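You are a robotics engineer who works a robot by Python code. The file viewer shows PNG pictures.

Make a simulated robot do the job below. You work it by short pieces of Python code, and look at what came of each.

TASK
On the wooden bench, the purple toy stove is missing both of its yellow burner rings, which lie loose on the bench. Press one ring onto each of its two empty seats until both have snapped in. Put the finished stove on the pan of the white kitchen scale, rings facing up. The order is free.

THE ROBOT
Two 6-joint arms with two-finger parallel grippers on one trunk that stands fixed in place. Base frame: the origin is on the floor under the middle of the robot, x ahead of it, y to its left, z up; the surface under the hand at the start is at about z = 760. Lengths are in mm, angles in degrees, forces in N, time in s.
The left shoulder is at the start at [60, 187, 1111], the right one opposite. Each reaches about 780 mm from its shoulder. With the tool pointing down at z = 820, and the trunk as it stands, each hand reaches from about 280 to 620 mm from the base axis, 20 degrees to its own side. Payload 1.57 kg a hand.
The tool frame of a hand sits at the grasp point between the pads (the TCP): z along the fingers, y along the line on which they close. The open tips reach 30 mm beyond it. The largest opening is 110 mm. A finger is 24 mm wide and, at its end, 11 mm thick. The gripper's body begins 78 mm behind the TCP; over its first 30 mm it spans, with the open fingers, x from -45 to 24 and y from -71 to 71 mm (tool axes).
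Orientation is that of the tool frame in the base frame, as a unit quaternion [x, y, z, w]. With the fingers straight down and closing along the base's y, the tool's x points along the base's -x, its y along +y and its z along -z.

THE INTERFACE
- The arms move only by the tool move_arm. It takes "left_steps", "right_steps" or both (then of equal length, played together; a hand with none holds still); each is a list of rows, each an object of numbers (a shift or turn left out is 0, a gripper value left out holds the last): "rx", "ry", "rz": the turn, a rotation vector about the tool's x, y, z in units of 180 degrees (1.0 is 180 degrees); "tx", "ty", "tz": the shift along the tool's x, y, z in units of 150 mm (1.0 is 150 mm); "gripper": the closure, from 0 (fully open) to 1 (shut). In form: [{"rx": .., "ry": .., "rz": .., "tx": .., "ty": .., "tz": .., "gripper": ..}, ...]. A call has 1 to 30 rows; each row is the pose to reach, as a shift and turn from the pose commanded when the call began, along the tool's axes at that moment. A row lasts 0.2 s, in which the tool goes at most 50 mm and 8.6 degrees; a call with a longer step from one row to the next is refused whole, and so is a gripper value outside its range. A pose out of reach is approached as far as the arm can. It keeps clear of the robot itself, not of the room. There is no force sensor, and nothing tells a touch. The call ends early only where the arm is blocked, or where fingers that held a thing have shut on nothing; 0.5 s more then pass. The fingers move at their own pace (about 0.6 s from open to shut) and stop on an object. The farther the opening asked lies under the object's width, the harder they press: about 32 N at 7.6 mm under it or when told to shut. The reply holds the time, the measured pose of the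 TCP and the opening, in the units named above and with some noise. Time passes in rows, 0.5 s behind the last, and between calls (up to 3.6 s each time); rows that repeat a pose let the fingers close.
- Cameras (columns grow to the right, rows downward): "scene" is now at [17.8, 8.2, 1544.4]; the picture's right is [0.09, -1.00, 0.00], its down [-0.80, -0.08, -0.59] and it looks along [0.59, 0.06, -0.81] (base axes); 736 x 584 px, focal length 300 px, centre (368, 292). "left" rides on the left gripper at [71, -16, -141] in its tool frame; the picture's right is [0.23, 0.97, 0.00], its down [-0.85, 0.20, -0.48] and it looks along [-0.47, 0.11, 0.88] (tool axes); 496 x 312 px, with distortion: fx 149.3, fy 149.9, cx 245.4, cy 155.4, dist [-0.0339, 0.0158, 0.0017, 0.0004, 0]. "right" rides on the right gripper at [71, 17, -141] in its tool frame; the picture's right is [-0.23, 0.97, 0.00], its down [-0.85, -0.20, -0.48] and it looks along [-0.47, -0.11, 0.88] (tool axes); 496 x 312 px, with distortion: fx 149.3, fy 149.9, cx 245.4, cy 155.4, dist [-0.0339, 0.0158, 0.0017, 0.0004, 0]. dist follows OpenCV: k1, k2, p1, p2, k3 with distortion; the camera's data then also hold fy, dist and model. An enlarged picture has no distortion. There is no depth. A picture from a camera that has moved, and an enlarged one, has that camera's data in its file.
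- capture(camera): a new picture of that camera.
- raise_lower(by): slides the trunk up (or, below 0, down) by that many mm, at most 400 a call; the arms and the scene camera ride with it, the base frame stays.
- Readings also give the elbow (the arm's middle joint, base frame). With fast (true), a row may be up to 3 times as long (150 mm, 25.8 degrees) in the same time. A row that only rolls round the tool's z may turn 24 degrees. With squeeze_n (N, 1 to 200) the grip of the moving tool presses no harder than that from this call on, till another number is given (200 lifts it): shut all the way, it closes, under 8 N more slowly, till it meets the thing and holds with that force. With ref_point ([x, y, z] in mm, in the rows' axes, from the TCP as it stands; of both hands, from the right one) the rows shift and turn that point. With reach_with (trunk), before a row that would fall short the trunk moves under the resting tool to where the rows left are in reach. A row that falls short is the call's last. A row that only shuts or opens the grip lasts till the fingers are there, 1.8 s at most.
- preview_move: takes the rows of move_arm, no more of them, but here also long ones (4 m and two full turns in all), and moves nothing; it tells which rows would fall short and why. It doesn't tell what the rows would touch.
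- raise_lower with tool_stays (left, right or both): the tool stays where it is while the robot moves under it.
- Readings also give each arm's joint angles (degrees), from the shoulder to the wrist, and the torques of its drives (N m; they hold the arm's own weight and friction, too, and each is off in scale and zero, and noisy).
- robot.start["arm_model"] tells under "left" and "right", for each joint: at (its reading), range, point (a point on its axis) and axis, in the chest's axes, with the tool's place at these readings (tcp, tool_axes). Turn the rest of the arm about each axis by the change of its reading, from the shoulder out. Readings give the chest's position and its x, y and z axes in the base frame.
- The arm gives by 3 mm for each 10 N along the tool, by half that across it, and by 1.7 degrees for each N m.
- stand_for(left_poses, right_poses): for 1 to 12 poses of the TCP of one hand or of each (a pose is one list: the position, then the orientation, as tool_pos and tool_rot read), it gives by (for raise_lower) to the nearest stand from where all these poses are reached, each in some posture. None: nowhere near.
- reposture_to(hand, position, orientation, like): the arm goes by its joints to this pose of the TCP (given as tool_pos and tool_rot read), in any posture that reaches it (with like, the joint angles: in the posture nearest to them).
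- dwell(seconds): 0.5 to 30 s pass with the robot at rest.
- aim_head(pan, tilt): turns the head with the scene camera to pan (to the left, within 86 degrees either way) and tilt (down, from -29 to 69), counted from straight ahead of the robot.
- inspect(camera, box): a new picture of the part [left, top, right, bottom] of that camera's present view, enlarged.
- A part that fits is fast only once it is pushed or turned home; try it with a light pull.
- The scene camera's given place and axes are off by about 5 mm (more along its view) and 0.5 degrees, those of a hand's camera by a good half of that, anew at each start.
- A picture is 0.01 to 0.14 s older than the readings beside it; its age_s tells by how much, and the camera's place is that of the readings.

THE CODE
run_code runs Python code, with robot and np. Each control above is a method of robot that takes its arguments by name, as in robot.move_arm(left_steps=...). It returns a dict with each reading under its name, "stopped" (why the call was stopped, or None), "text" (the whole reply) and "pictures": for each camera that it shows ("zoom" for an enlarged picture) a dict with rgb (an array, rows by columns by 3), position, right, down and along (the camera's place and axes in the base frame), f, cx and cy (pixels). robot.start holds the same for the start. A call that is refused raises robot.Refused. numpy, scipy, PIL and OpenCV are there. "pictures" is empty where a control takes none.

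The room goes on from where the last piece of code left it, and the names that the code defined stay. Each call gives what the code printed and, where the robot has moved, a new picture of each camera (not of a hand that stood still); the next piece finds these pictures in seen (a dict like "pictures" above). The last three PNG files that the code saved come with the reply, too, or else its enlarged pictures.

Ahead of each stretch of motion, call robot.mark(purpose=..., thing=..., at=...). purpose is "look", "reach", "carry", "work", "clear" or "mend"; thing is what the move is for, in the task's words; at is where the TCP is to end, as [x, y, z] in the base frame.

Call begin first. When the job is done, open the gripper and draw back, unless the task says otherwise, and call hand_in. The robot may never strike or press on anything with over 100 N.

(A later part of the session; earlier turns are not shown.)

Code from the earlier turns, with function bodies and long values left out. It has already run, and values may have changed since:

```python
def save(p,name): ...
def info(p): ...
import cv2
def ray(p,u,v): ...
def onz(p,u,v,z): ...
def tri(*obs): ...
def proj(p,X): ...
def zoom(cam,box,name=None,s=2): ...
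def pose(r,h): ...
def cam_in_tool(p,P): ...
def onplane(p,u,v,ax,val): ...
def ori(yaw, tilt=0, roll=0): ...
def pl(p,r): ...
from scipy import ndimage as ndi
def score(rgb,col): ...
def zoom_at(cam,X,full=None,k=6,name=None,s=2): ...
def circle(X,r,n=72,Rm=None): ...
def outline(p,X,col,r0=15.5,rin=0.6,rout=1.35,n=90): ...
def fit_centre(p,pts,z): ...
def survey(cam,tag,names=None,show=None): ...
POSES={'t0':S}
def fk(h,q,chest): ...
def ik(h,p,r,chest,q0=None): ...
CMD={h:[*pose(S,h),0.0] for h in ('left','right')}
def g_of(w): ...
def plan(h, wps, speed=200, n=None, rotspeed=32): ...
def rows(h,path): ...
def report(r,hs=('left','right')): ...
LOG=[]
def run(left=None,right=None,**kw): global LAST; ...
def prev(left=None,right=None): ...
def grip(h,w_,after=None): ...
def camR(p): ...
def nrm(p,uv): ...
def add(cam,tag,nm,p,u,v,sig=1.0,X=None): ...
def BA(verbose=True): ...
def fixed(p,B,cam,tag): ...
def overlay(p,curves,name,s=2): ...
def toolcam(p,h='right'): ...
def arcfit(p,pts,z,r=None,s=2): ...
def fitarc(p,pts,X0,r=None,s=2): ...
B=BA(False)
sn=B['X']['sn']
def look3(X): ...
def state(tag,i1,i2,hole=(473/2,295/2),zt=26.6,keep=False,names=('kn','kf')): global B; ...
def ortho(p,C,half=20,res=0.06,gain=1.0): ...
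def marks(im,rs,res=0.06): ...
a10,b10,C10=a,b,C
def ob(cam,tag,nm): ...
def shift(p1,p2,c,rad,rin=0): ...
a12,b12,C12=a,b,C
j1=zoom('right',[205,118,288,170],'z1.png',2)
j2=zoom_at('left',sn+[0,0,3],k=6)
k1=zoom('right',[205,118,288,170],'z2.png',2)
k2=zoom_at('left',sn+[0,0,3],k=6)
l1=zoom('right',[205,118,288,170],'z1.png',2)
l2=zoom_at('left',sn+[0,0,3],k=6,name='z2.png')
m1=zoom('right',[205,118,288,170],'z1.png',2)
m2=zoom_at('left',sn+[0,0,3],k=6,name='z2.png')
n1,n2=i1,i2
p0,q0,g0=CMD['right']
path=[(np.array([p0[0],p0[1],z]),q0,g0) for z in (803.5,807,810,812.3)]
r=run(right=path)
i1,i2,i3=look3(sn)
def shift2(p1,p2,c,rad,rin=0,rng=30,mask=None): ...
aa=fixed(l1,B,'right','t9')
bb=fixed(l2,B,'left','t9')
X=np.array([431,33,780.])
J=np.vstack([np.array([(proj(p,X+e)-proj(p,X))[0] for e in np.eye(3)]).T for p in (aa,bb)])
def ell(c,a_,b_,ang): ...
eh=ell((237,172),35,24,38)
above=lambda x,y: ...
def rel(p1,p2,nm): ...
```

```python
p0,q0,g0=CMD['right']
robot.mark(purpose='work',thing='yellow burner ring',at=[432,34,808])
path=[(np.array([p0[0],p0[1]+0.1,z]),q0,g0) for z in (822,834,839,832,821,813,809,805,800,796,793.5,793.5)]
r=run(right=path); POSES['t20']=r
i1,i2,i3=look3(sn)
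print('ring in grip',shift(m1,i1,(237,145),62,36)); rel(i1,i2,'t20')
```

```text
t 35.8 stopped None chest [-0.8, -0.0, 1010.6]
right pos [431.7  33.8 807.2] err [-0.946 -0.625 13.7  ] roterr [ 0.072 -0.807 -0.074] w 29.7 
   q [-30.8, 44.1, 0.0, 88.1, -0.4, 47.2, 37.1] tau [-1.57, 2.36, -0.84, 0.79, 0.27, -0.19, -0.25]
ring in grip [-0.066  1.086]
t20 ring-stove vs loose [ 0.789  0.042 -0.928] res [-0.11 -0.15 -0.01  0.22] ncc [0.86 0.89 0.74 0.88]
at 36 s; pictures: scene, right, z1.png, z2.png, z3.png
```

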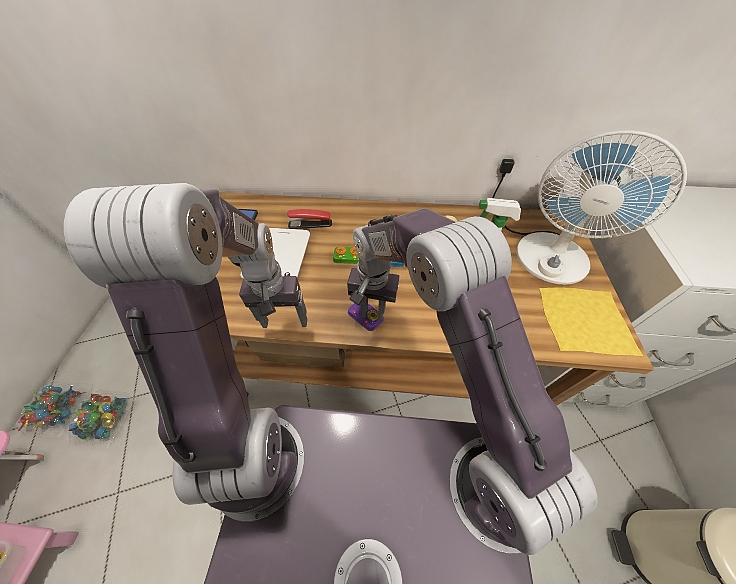

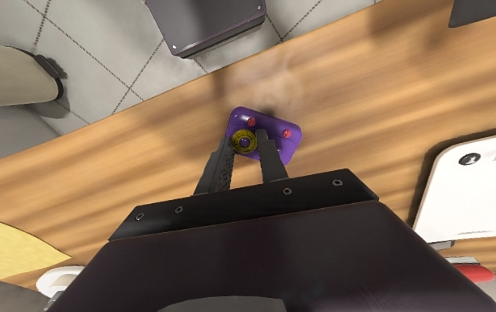

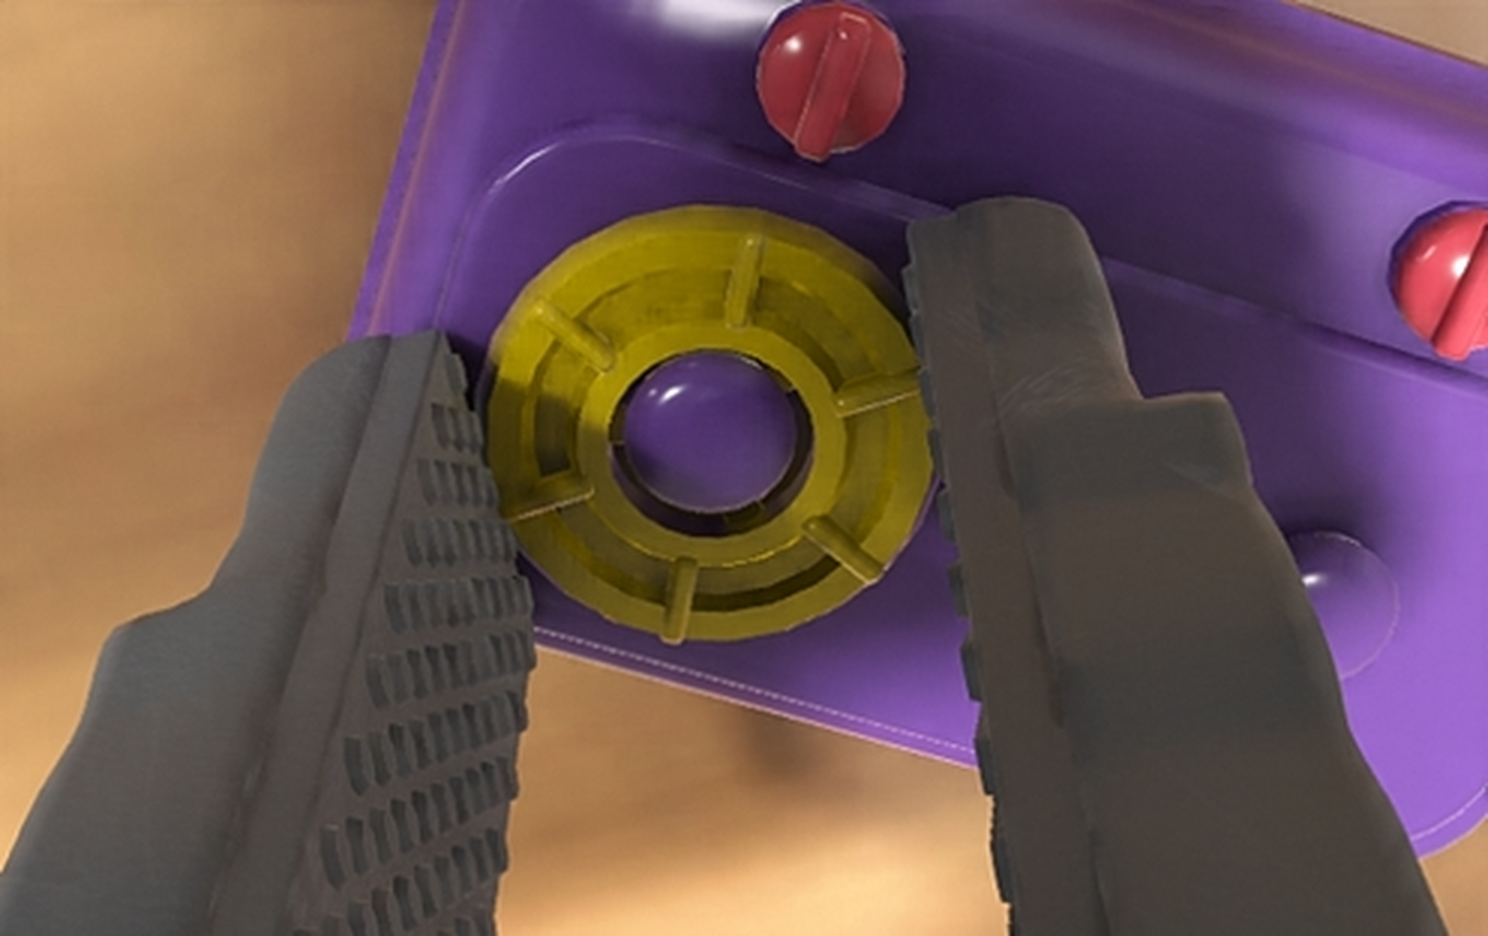

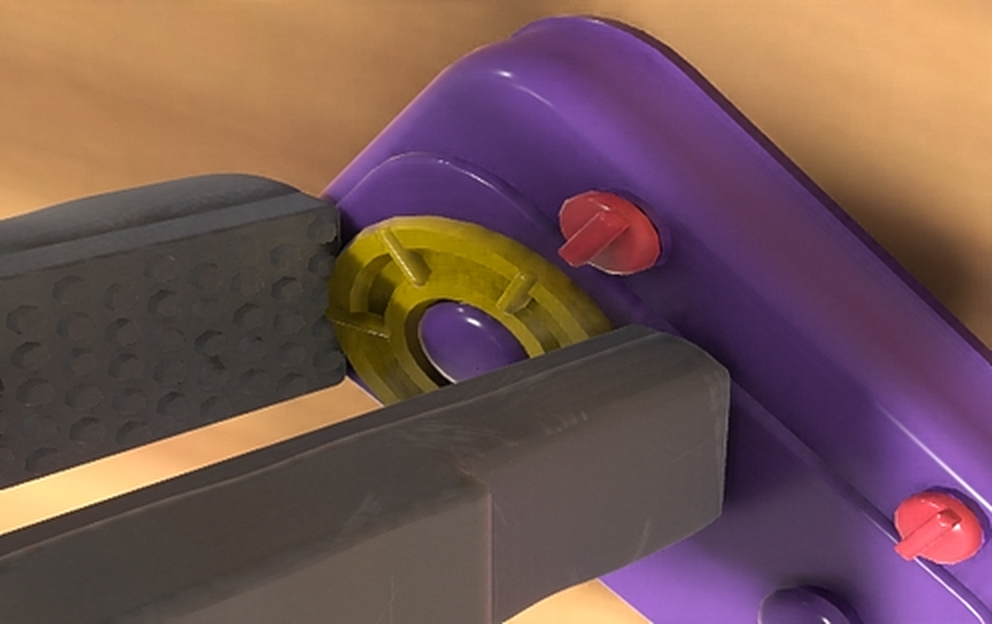

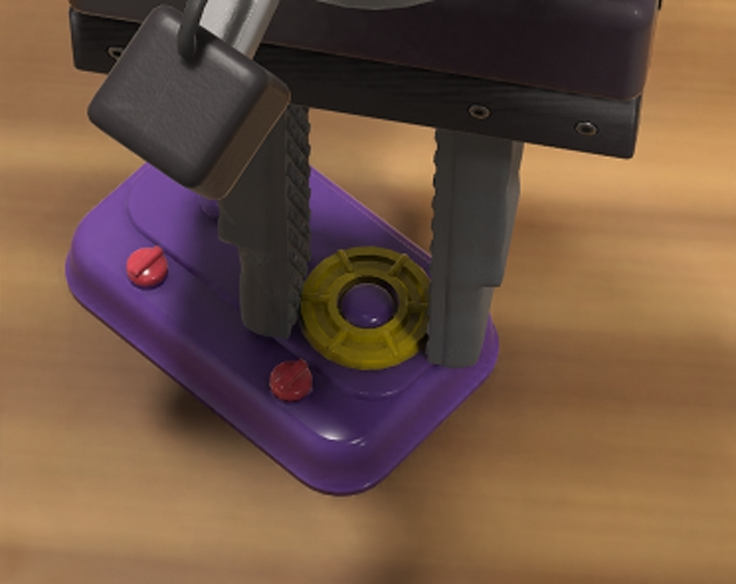

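```python
o1,o2=i1,i2
p0,q0,g0=CMD['right']
robot.mark(purpose='work',thing='yellow burner ring',at=[432,34,812])
path=[(np.array([p0[0],p0[1],z]),q0,g0) for z in (799,804,807,809.5,811.5)]
r=run(right=path); POSES['t21']=r
i1,i2,i3=look3(sn)
print('ring in grip',shift(m1,i1,(237,145),62,36)); rel(i1,i2,'t21')
```

```text
t 37.3 stopped None chest [1.6, 0.1, 1010.7]
right pos [433.1  33.7 811.2] err [ 0.454 -0.725 -0.3  ] roterr [-0.006 -0.114  0.041] w 29.7 
   q [-30.8, 43.3, 0.0, 88.2, -0.2, 48.2, 37.0] tau [-1.33, -11.66, -0.99, -5.33, 0.08, 0.26, -0.24]
ring in grip [-0.031  1.272]
t21 ring-stove vs loose [ 0.286 -0.03   3.342] res [ 0.1   0.14  0.01 -0.19] ncc [0.85 0.87 0.68 0.9 ]
at 37 s; pictures: scene, right, z1.png, z2.png, z3.png
```

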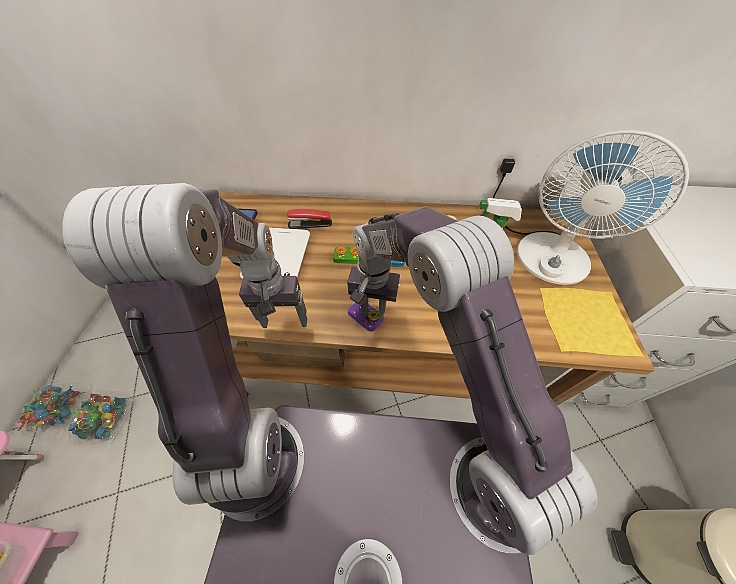

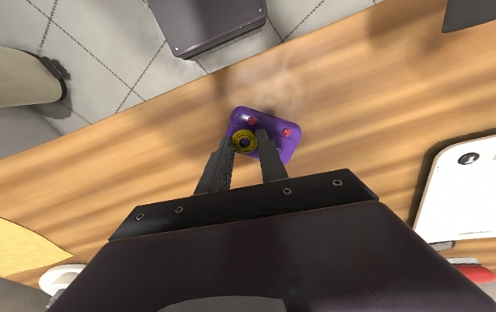

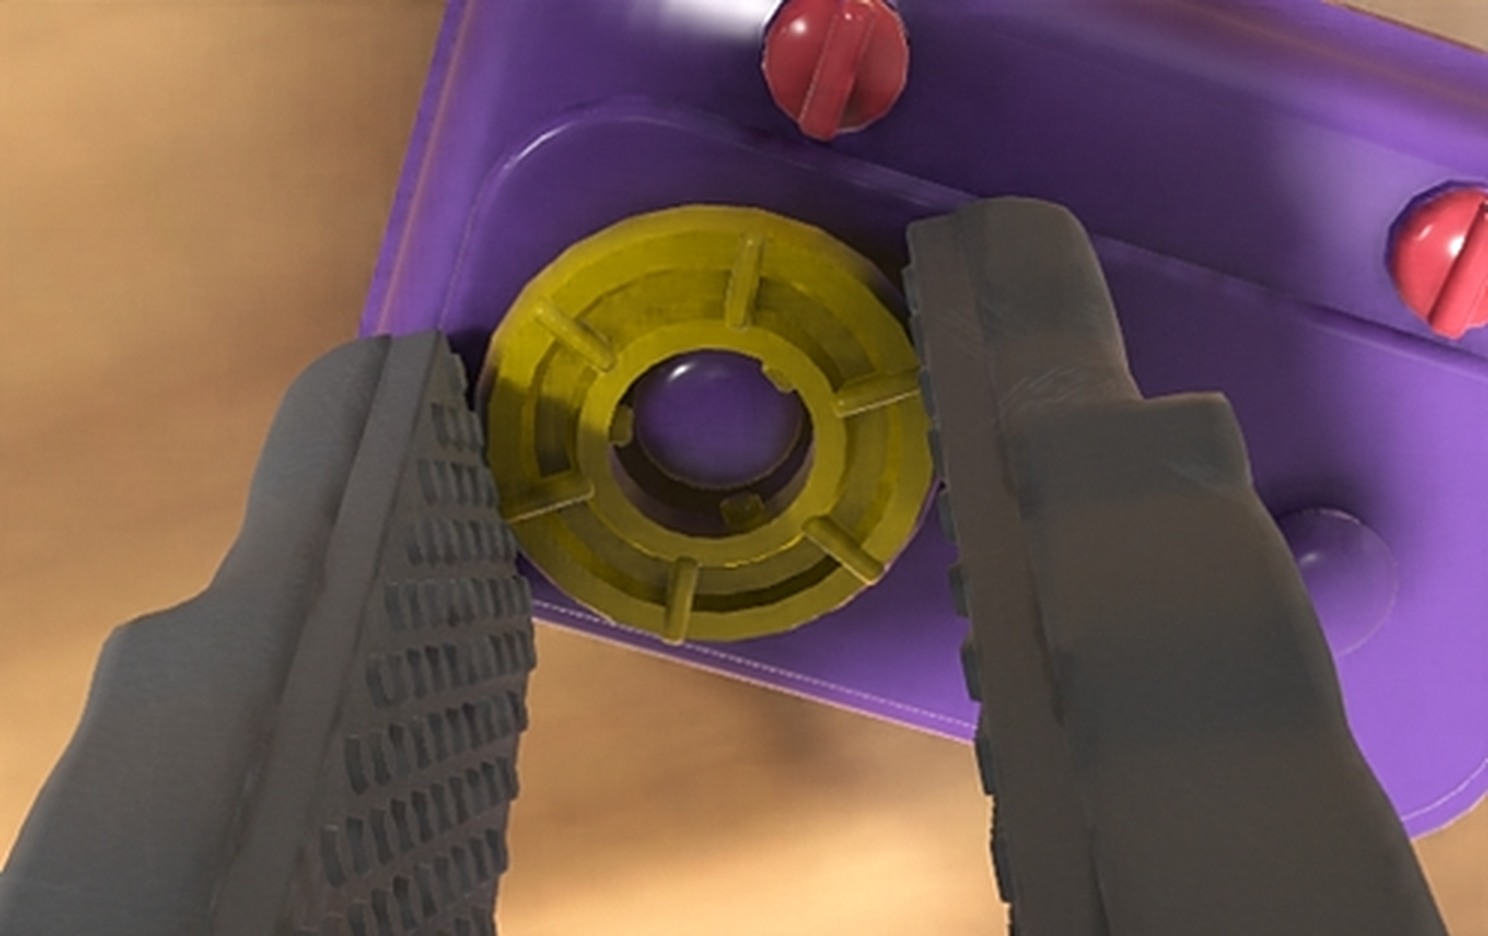

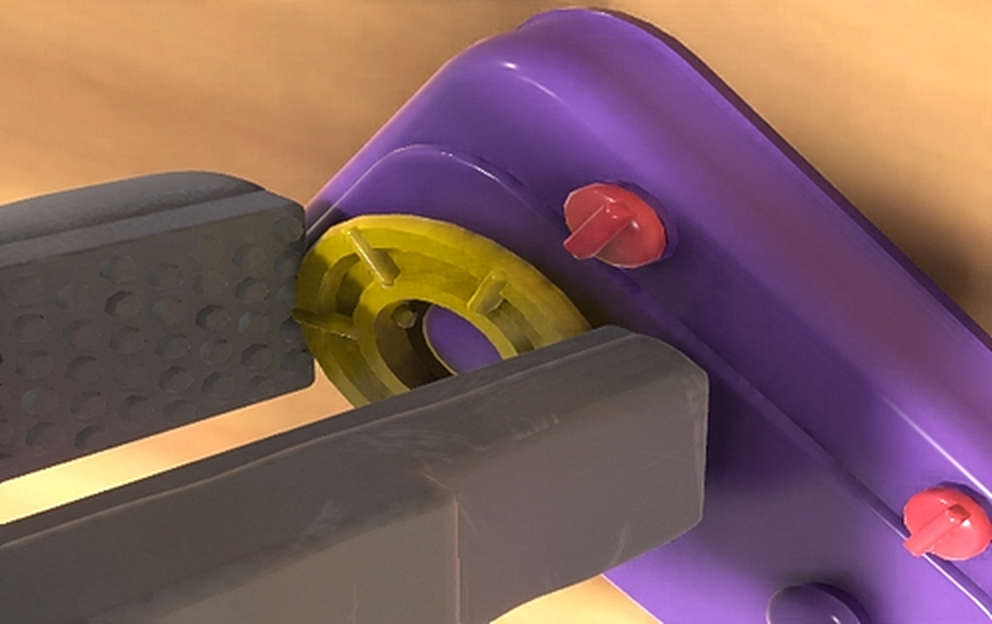

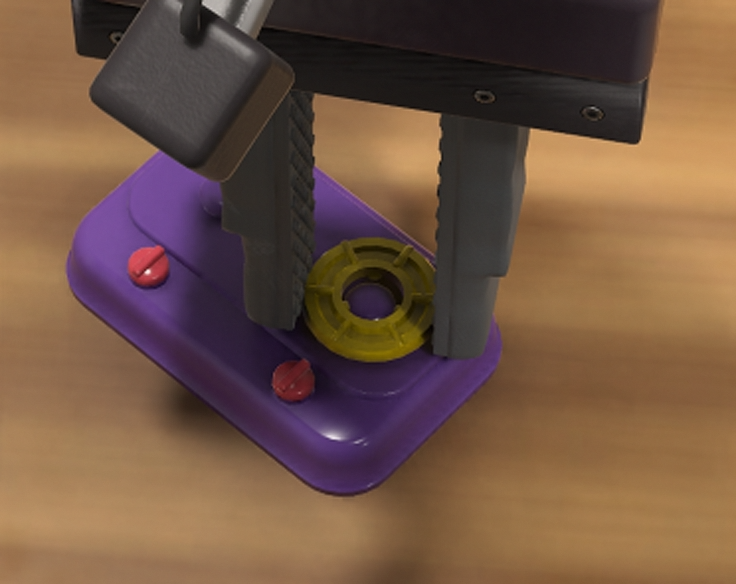

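```python
p0,q0,g0=CMD['right']
robot.mark(purpose='mend',thing='yellow burner ring',at=[432,34,815])
path=[(np.array([p0[0],p0[1],z]),q0,g0) for z in (822,834,839,832,821,813,809.5,808.2)]
r=run(right=grip('right',36,path)); POSES['t22']=r
q1=zoom('right',[205,118,288,170],'z1.png',2); q2=zoom_at('left',sn+[0,0,3],k=6,name='z2.png')
rel(q1,q2,'t22')
```

```text
t 39.6 stopped None chest [1.6, 0.1, 1010.8]
right pos [431.5  32.6 809. ] err [-1.146 -1.825  0.8  ] roterr [-0.006 -0.114  0.041] w 35.7 
   q [-30.8, 43.7, 0.0, 88.2, -0.3, 47.9, 37.0] tau [-0.76, -11.39, -0.86, -4.93, 0.09, 0.17, -0.29]
t22 ring-stove vs loose [ 0.307  0.24  -0.018] res [-0.05 -0.07 -0.    0.1 ] ncc [0.88 0.96 0.87 0.93]
at 40 s; pictures: scene, right, z1.png, z2.png
```

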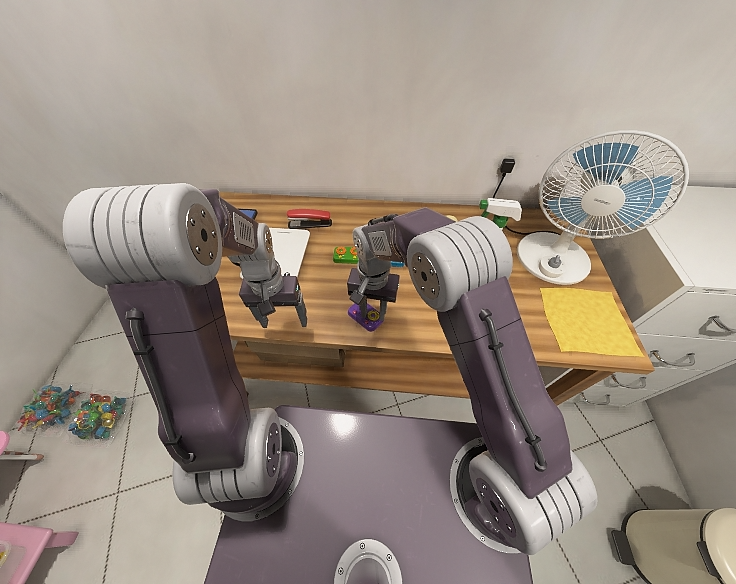

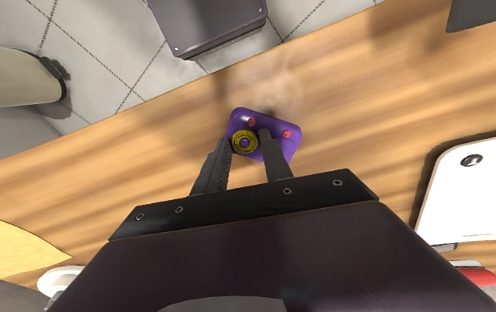

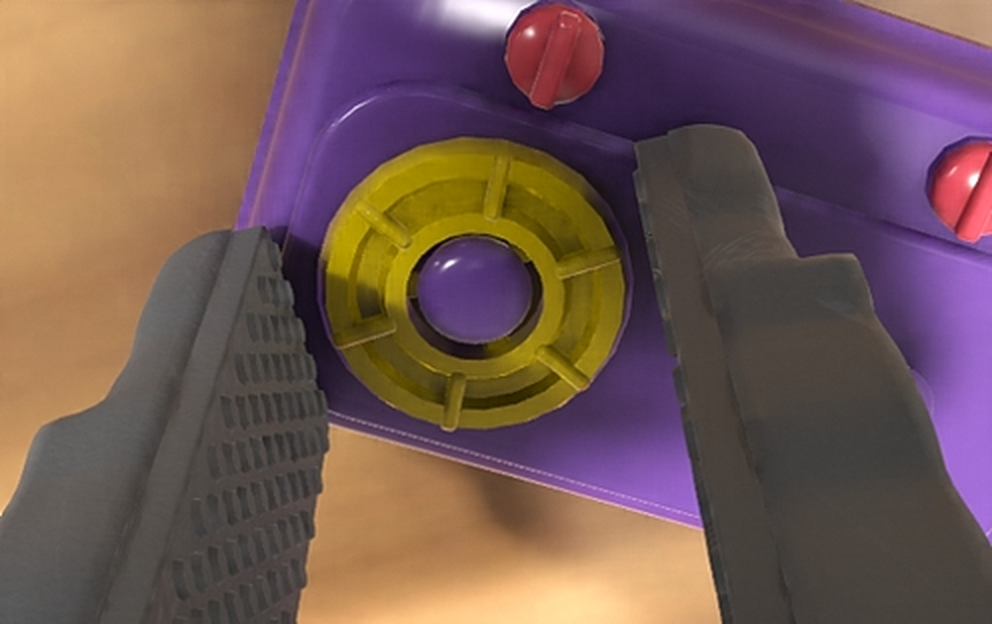

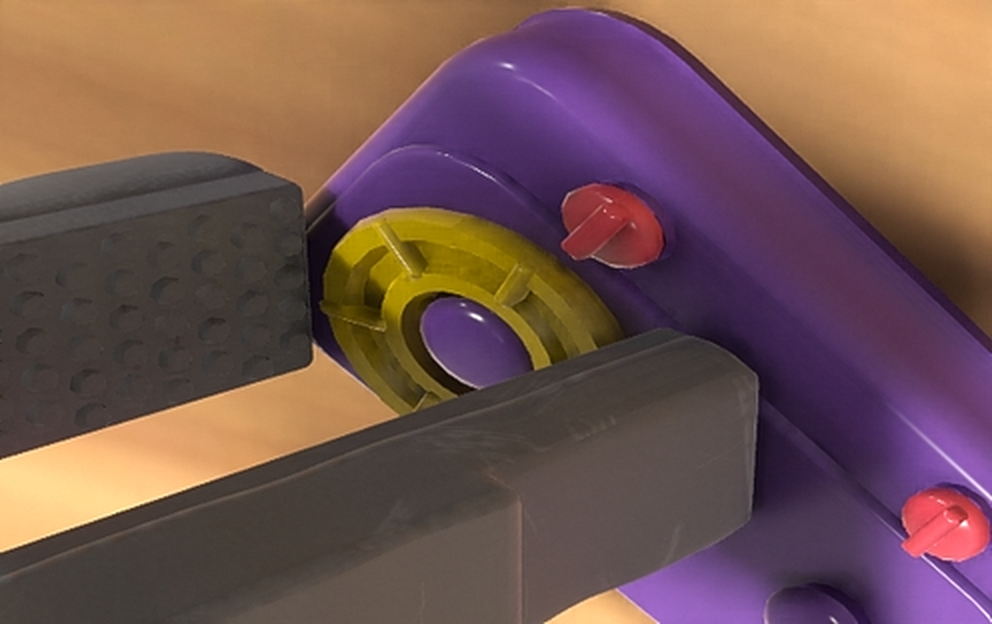

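```python
p0,q0,g0=CMD['right']
robot.mark(purpose='work',thing='yellow burner ring',at=[432,34,811])
P=lambda z,dx=-0.6: np.array([p0[0]+dx,p0[1],z])
path=[(P(815),q0,g0),(P(819),q0,g0),(P(819),q0,g_of(16))]+[(P(z),q0,g_of(16)) for z in (815,811.5,808,804,801)]
r=run(right=path); POSES['t23']=r
i1,i2,i3=look3(sn)
```

```text
t 42.2 stopped None chest [-1.1, 0.9, 1010.7]
right pos [431.6  32.9 810.6] err [-0.446 -1.525  9.6  ] roterr [ 0.084 -0.578 -0.074] w 15.9 
   q [-30.8, 43.5, 0.0, 88.2, -0.3, 47.8, 37.0] tau [-1.0, -0.91, -0.82, -0.66, 0.2, -0.2, -0.28]
at 42 s; pictures: scene, right, z1.png, z2.png, z3.png
```

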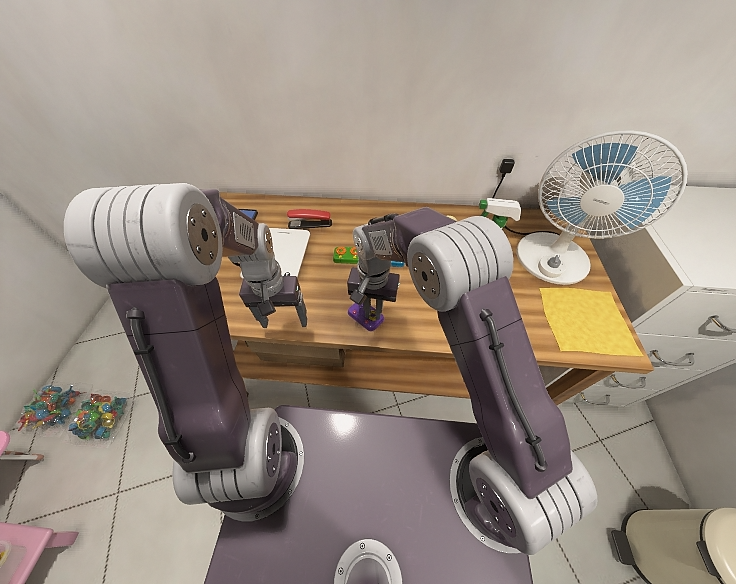

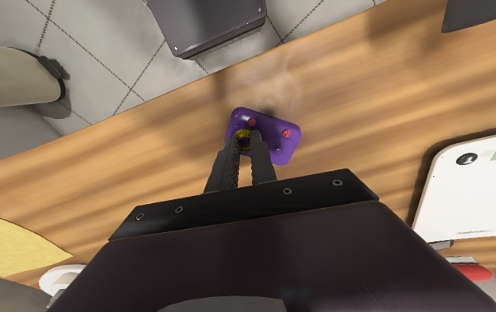

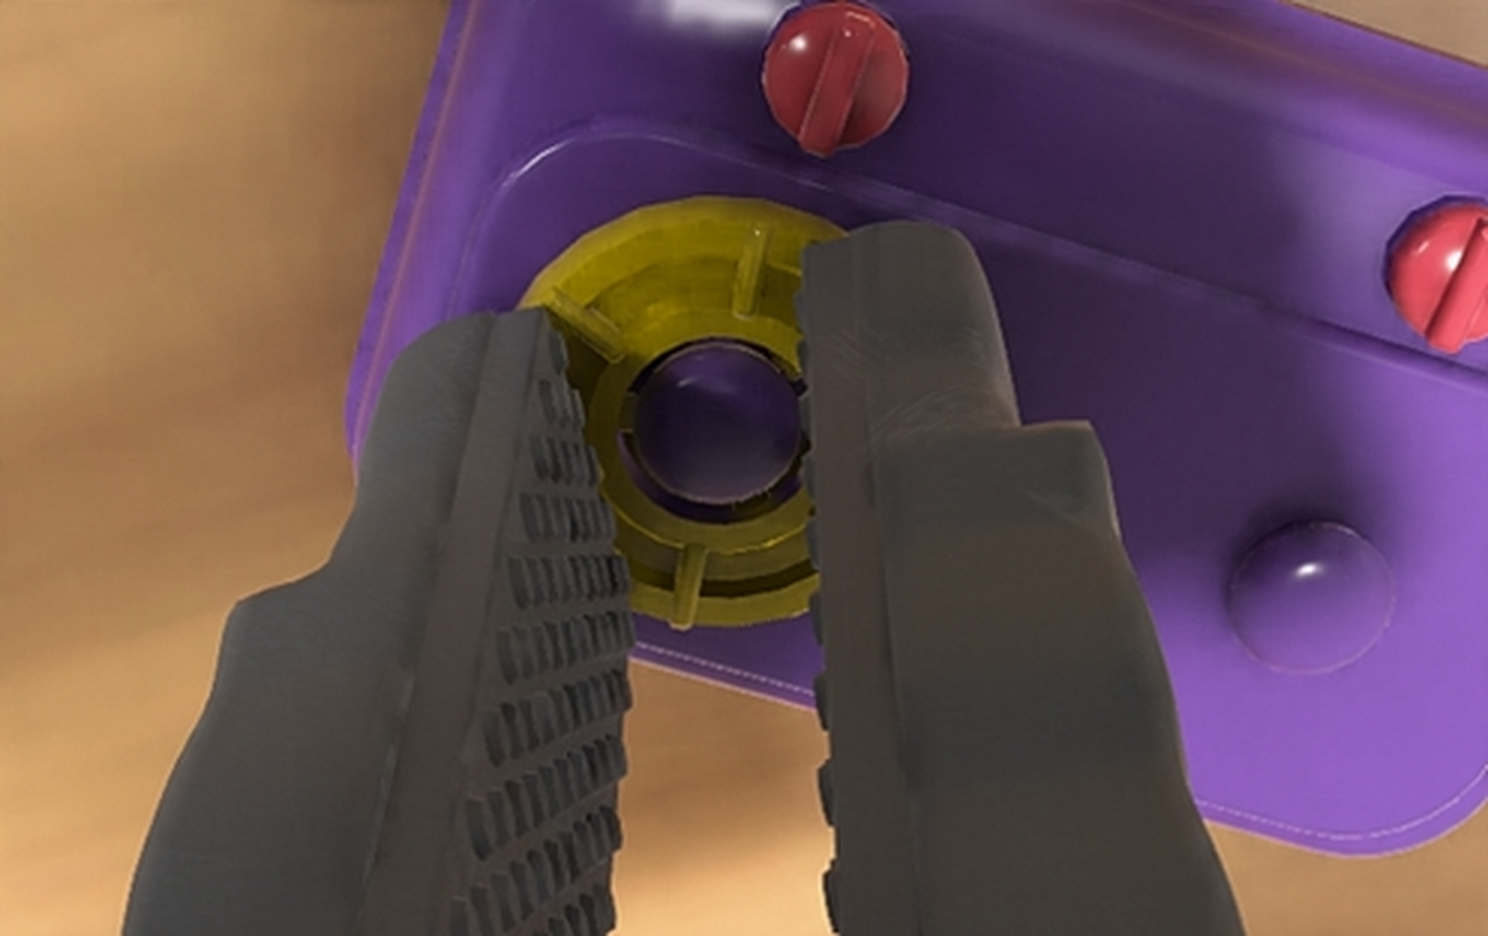

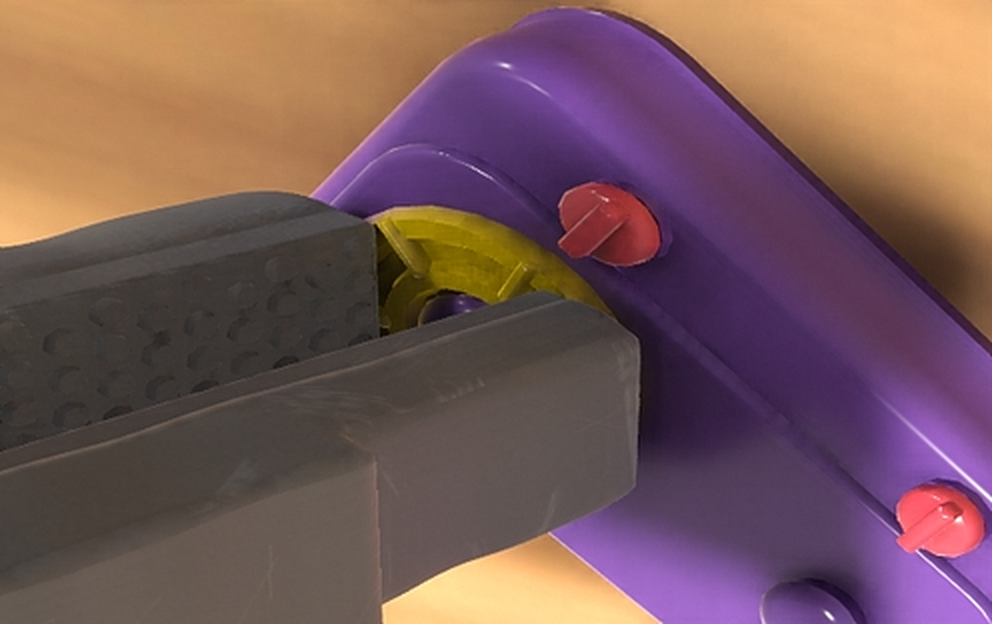

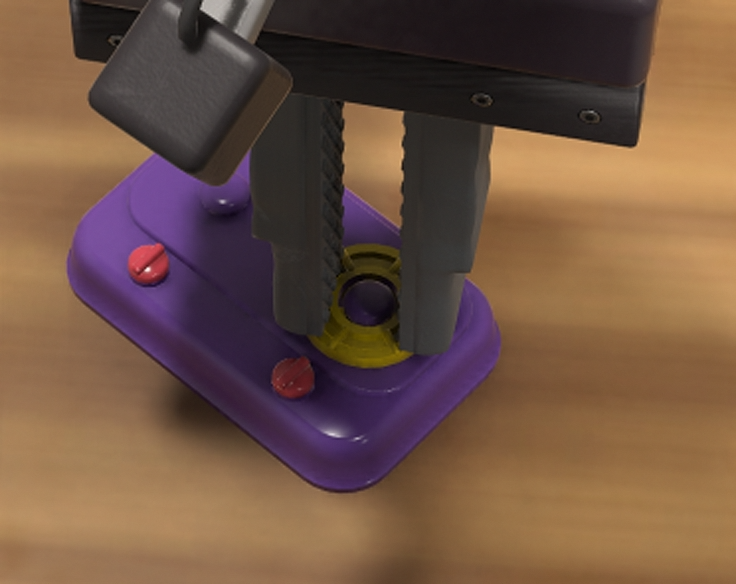

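```python
robot.mark(purpose='work',thing='yellow burner ring',at=[432,34,809])
path=[(P(z),q0,g_of(16)) for z in (807,812,816)]+[(P(816),q0,g_of(36))]+[(P(z,0),q0,g_of(36)) for z in (812,808.4)]
r=run(right=path); POSES['t24']=r
s1=zoom('right',[205,118,288,170],'z1.png',2); s2=zoom_at('left',sn+[0,0,3],k=6,name='z2.png')
rel(s1,s2,'t24')
```

```text
t 44.0 stopped None chest [0.8, -0.5, 1011.7]
right pos [432.6  32.9 808.1] err [-0.046 -1.525 -0.3  ] roterr [-0.241 -0.217 -0.074] w 35.8 
   q [-30.8, 43.8, 0.0, 88.0, -0.2, 48.1, 36.9] tau [-0.83, -10.95, -0.84, -5.07, 0.08, 0.13, -0.28]
t24 ring-stove vs loose [ 0.499  0.245 -0.086] res [-0.06 -0.09 -0.    0.12] ncc [0.89 0.94 0.87 0.92]
at 44 s; pictures: scene, right, z1.png, z2.png
```

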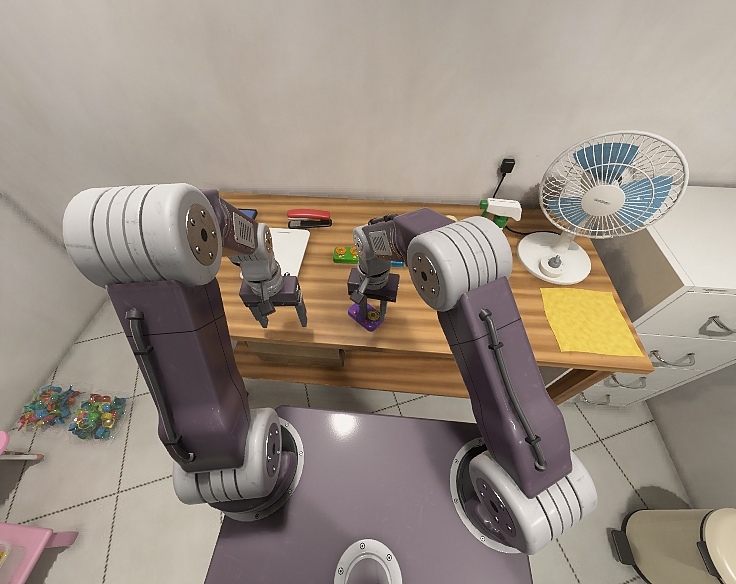

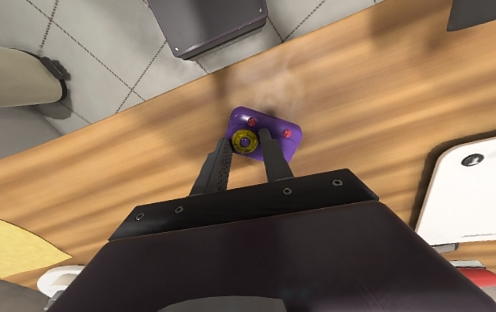

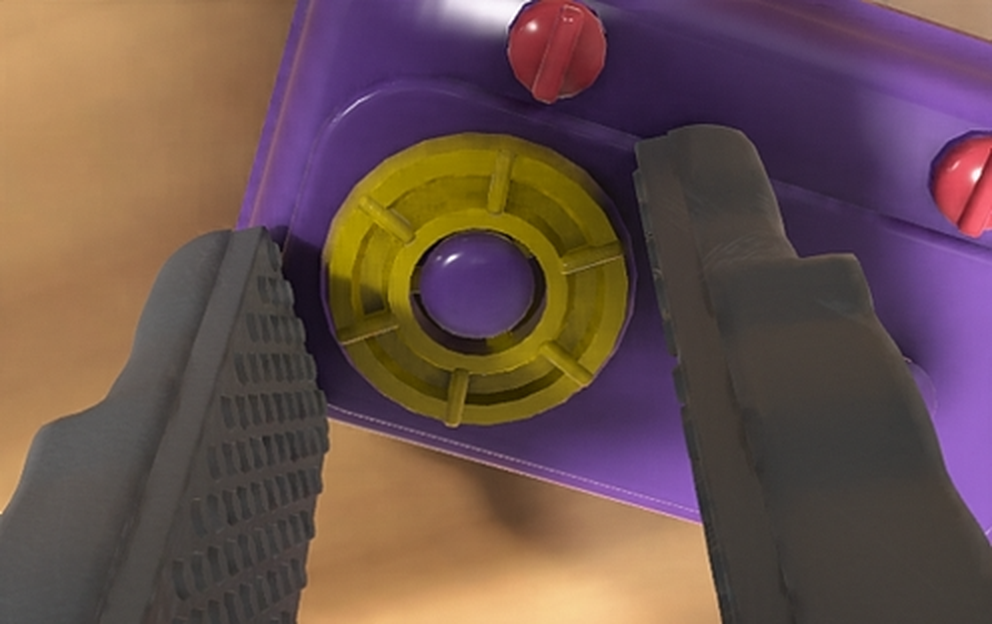

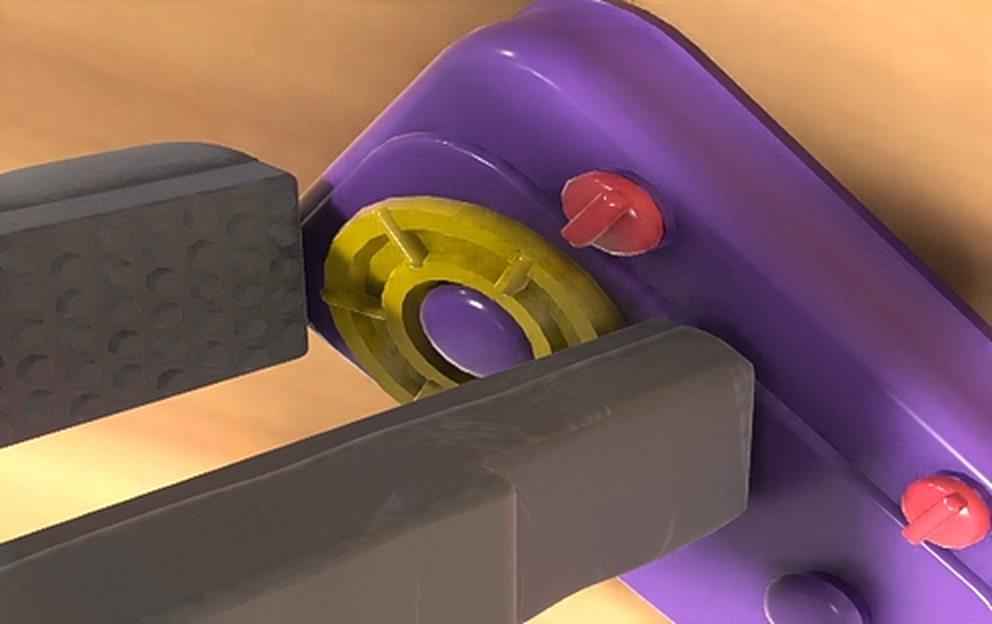

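```python
r=run(right=grip('right',22),squeeze_n=8); POSES['t25']=r
i1=zoom('right',[205,118,288,170],'z1.png',2); i2=zoom_at('left',sn+[0,0,3],k=6,name='z2.png')
rel(i1,i2,'t25'); print('stove in left cam',shift2(s2,i2,(306,106),28))
```

```text
t 45.0 stopped None chest [0.8, -0.5, 1011.7]
right pos [432.4  32.9 808.3] err [-0.246 -1.525 -0.1  ] roterr [-0.235 -0.102 -0.074] w 30.4 
   q [-30.8, 43.9, 0.0, 87.8, -0.3, 48.4, 37.0] tau [-0.84, -11.37, -0.96, -4.96, 0.1, 0.17, -0.29]
t25 ring-stove vs loose [0.37  0.119 0.259] res [-0.04 -0.06 -0.    0.09] ncc [0.87 0.94 0.78 0.93]
stove in left cam (array([-1.599, -1.292]), np.float64(0.9367823004722595))
at 45 s; pictures: scene, right, z1.png, z2.png
```

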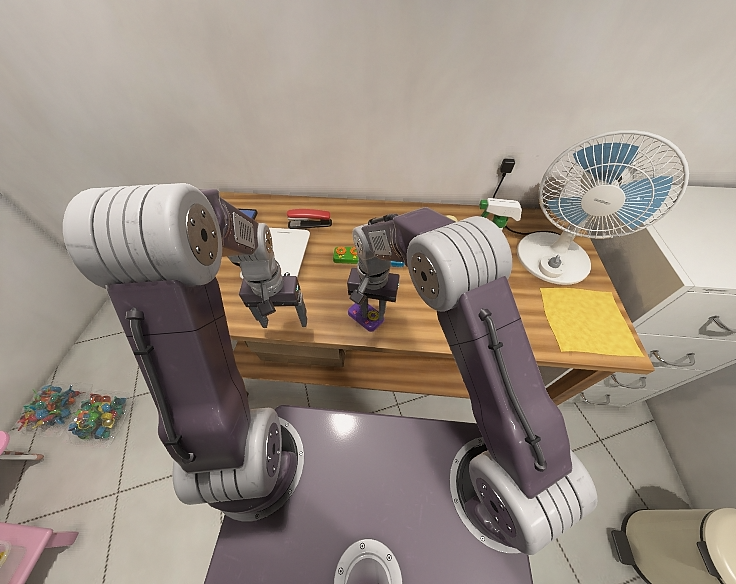

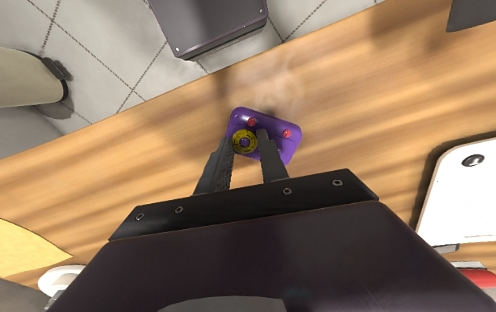

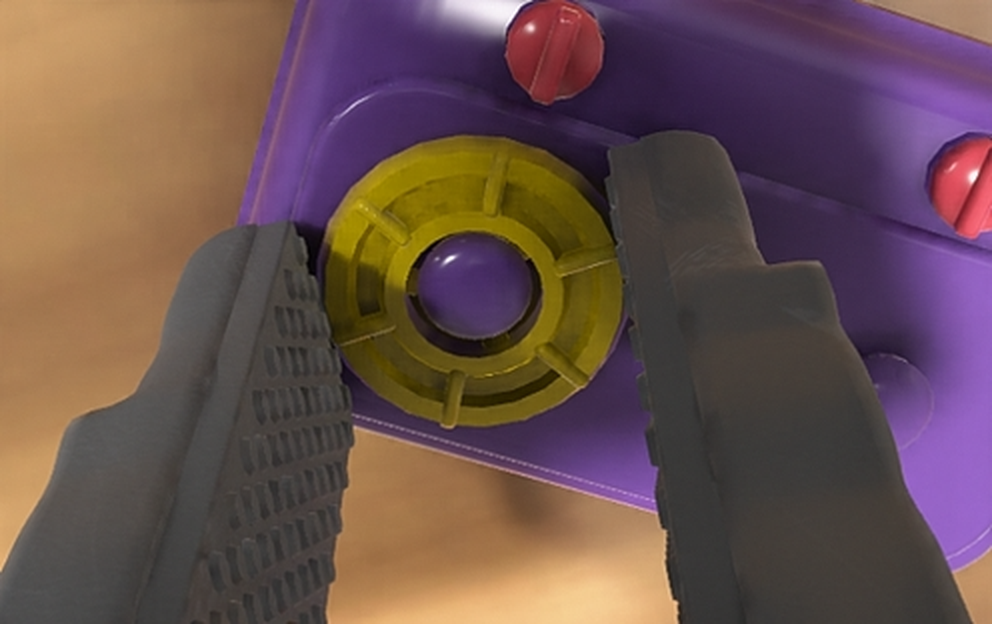

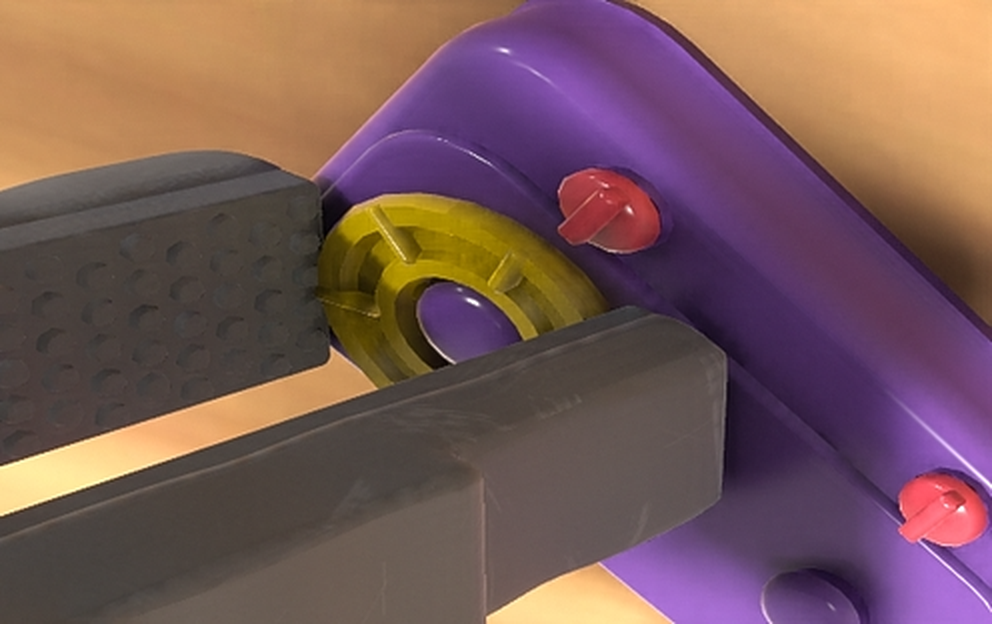

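```python
t1,t2=i1,i2
p0,q0,g0=CMD['right']
robot.mark(purpose='work',thing='yellow burner ring',at=[432,34,810])
r=run(right=[(p0+[0,0,dz],q0,g0) for dz in (0.7,1.6)]); POSES['t26']=r
i1=zoom('right',[205,118,288,170],'z1.png',2); i2=zoom_at('left',sn+[0,0,3],k=6,name='z2.png')
rel(i1,i2,'t26'); print('knobs in left cam',shift2(t2,i2,(304,105),28),shift2(t2,i2,(470,253),24),'finger',shift2(t2,i2,(345,180),24))
print('right cam ring',shift2(t1,i1,(237,145),62,36),'knobs',shift2(t1,i1,(278,25),25),shift2(t1,i1,(480,93),15))
```

```text
t 45.9 stopped None chest [0.8, -0.5, 1011.7]
right pos [432.5  33.6 811.1] err [-0.146 -0.825  1.1  ] roterr [-0.235 -0.102 -0.074] w 30.4 
   q [-30.8, 43.6, 0.0, 87.9, -0.3, 48.6, 37.0] tau [-0.39, -11.71, -0.97, -4.64, 0.11, 0.11, -0.29]
t26 ring-stove vs loose [-0.293  0.539  1.975] res [ 0.07  0.1   0.   -0.14] ncc [0.87 0.94 0.72 0.94]
knobs in left cam (array([-0.042,  0.076]), np.float64(0.9694105982780457)) (array([-0.079,  0.033]), np.float64(0.9948194026947021)) finger (array([-4.191, -3.733]), np.float64(0.7386853694915771))
right cam ring (array([-0.015, -0.01 ]), np.float64(0.9876870512962341)) knobs (array([-0.707,  0.14 ]), np.float64(0.9525734782218933)) (array([-2.508, -0.454]), np.float64(0.987000584602356))
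at 46 s; pictures: scene, z1.png, z2.png
```

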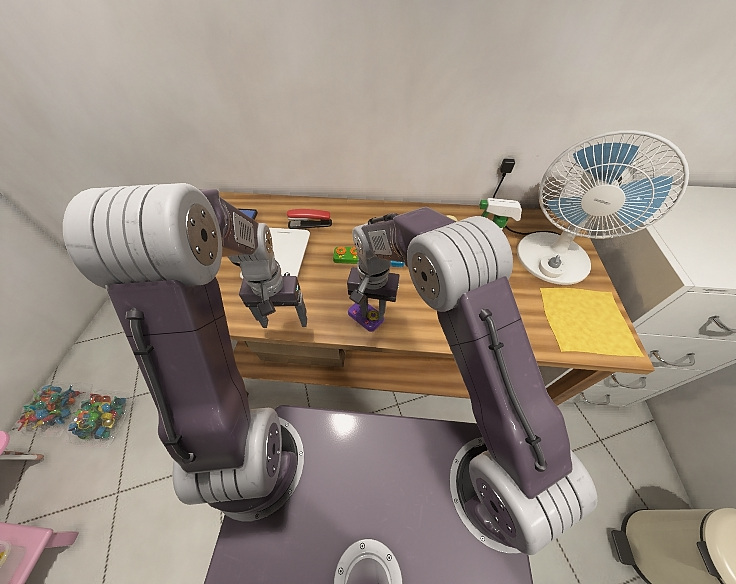

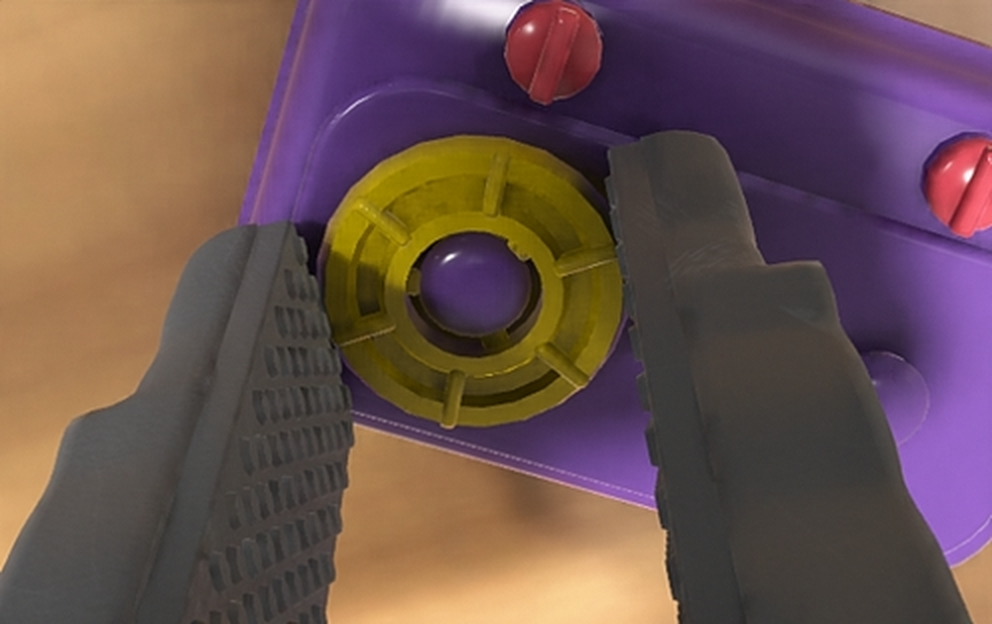

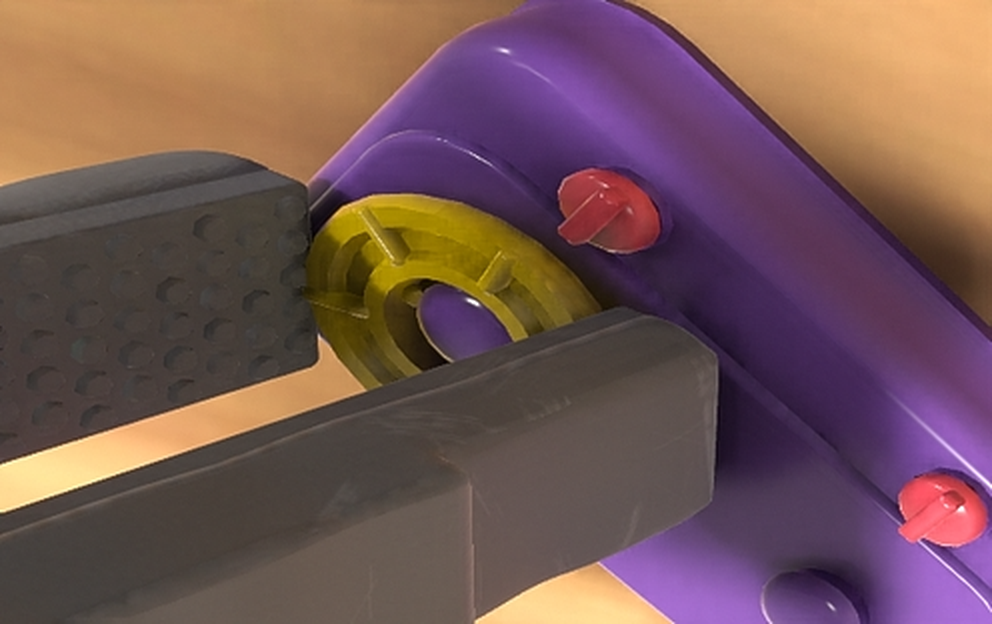

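```python
p0,q0,g0=CMD['right']
robot.mark(purpose='mend',thing='yellow burner ring',at=[432,34,808])
zs=(822,834,839,832,821,813,809.8,808.4); ys=(-7,-9,-11,-12.8,-13.6,-13.6,-13.6,-13.6)
path=[(np.array([p0[0],p0[1],z]),ori(y),g0) for z,y in zip(zs,ys)]
r=run(right=grip('right',36,path)); POSES['t27']=r
u1=zoom('right',[205,118,288,170],'u1.png',2); u2=zoom_at('left',sn+[0,0,3],k=6,name='u2.png')
```

```text
t 48.0 stopped None chest [0.8, -0.5, 1011.7]
right pos [433.   33.4 807.4] err [ 0.354 -1.025 -1.   ] roterr [-0.241 -0.087  0.274] w 36.3 
   q [-30.8, 43.8, 0.0, 87.9, -0.4, 48.2, 44.5] tau [-0.83, -11.51, -0.94, -4.78, 0.07, 0.16, -0.27]
at 48 s; pictures: scene, right, u1.png, u2.png
```

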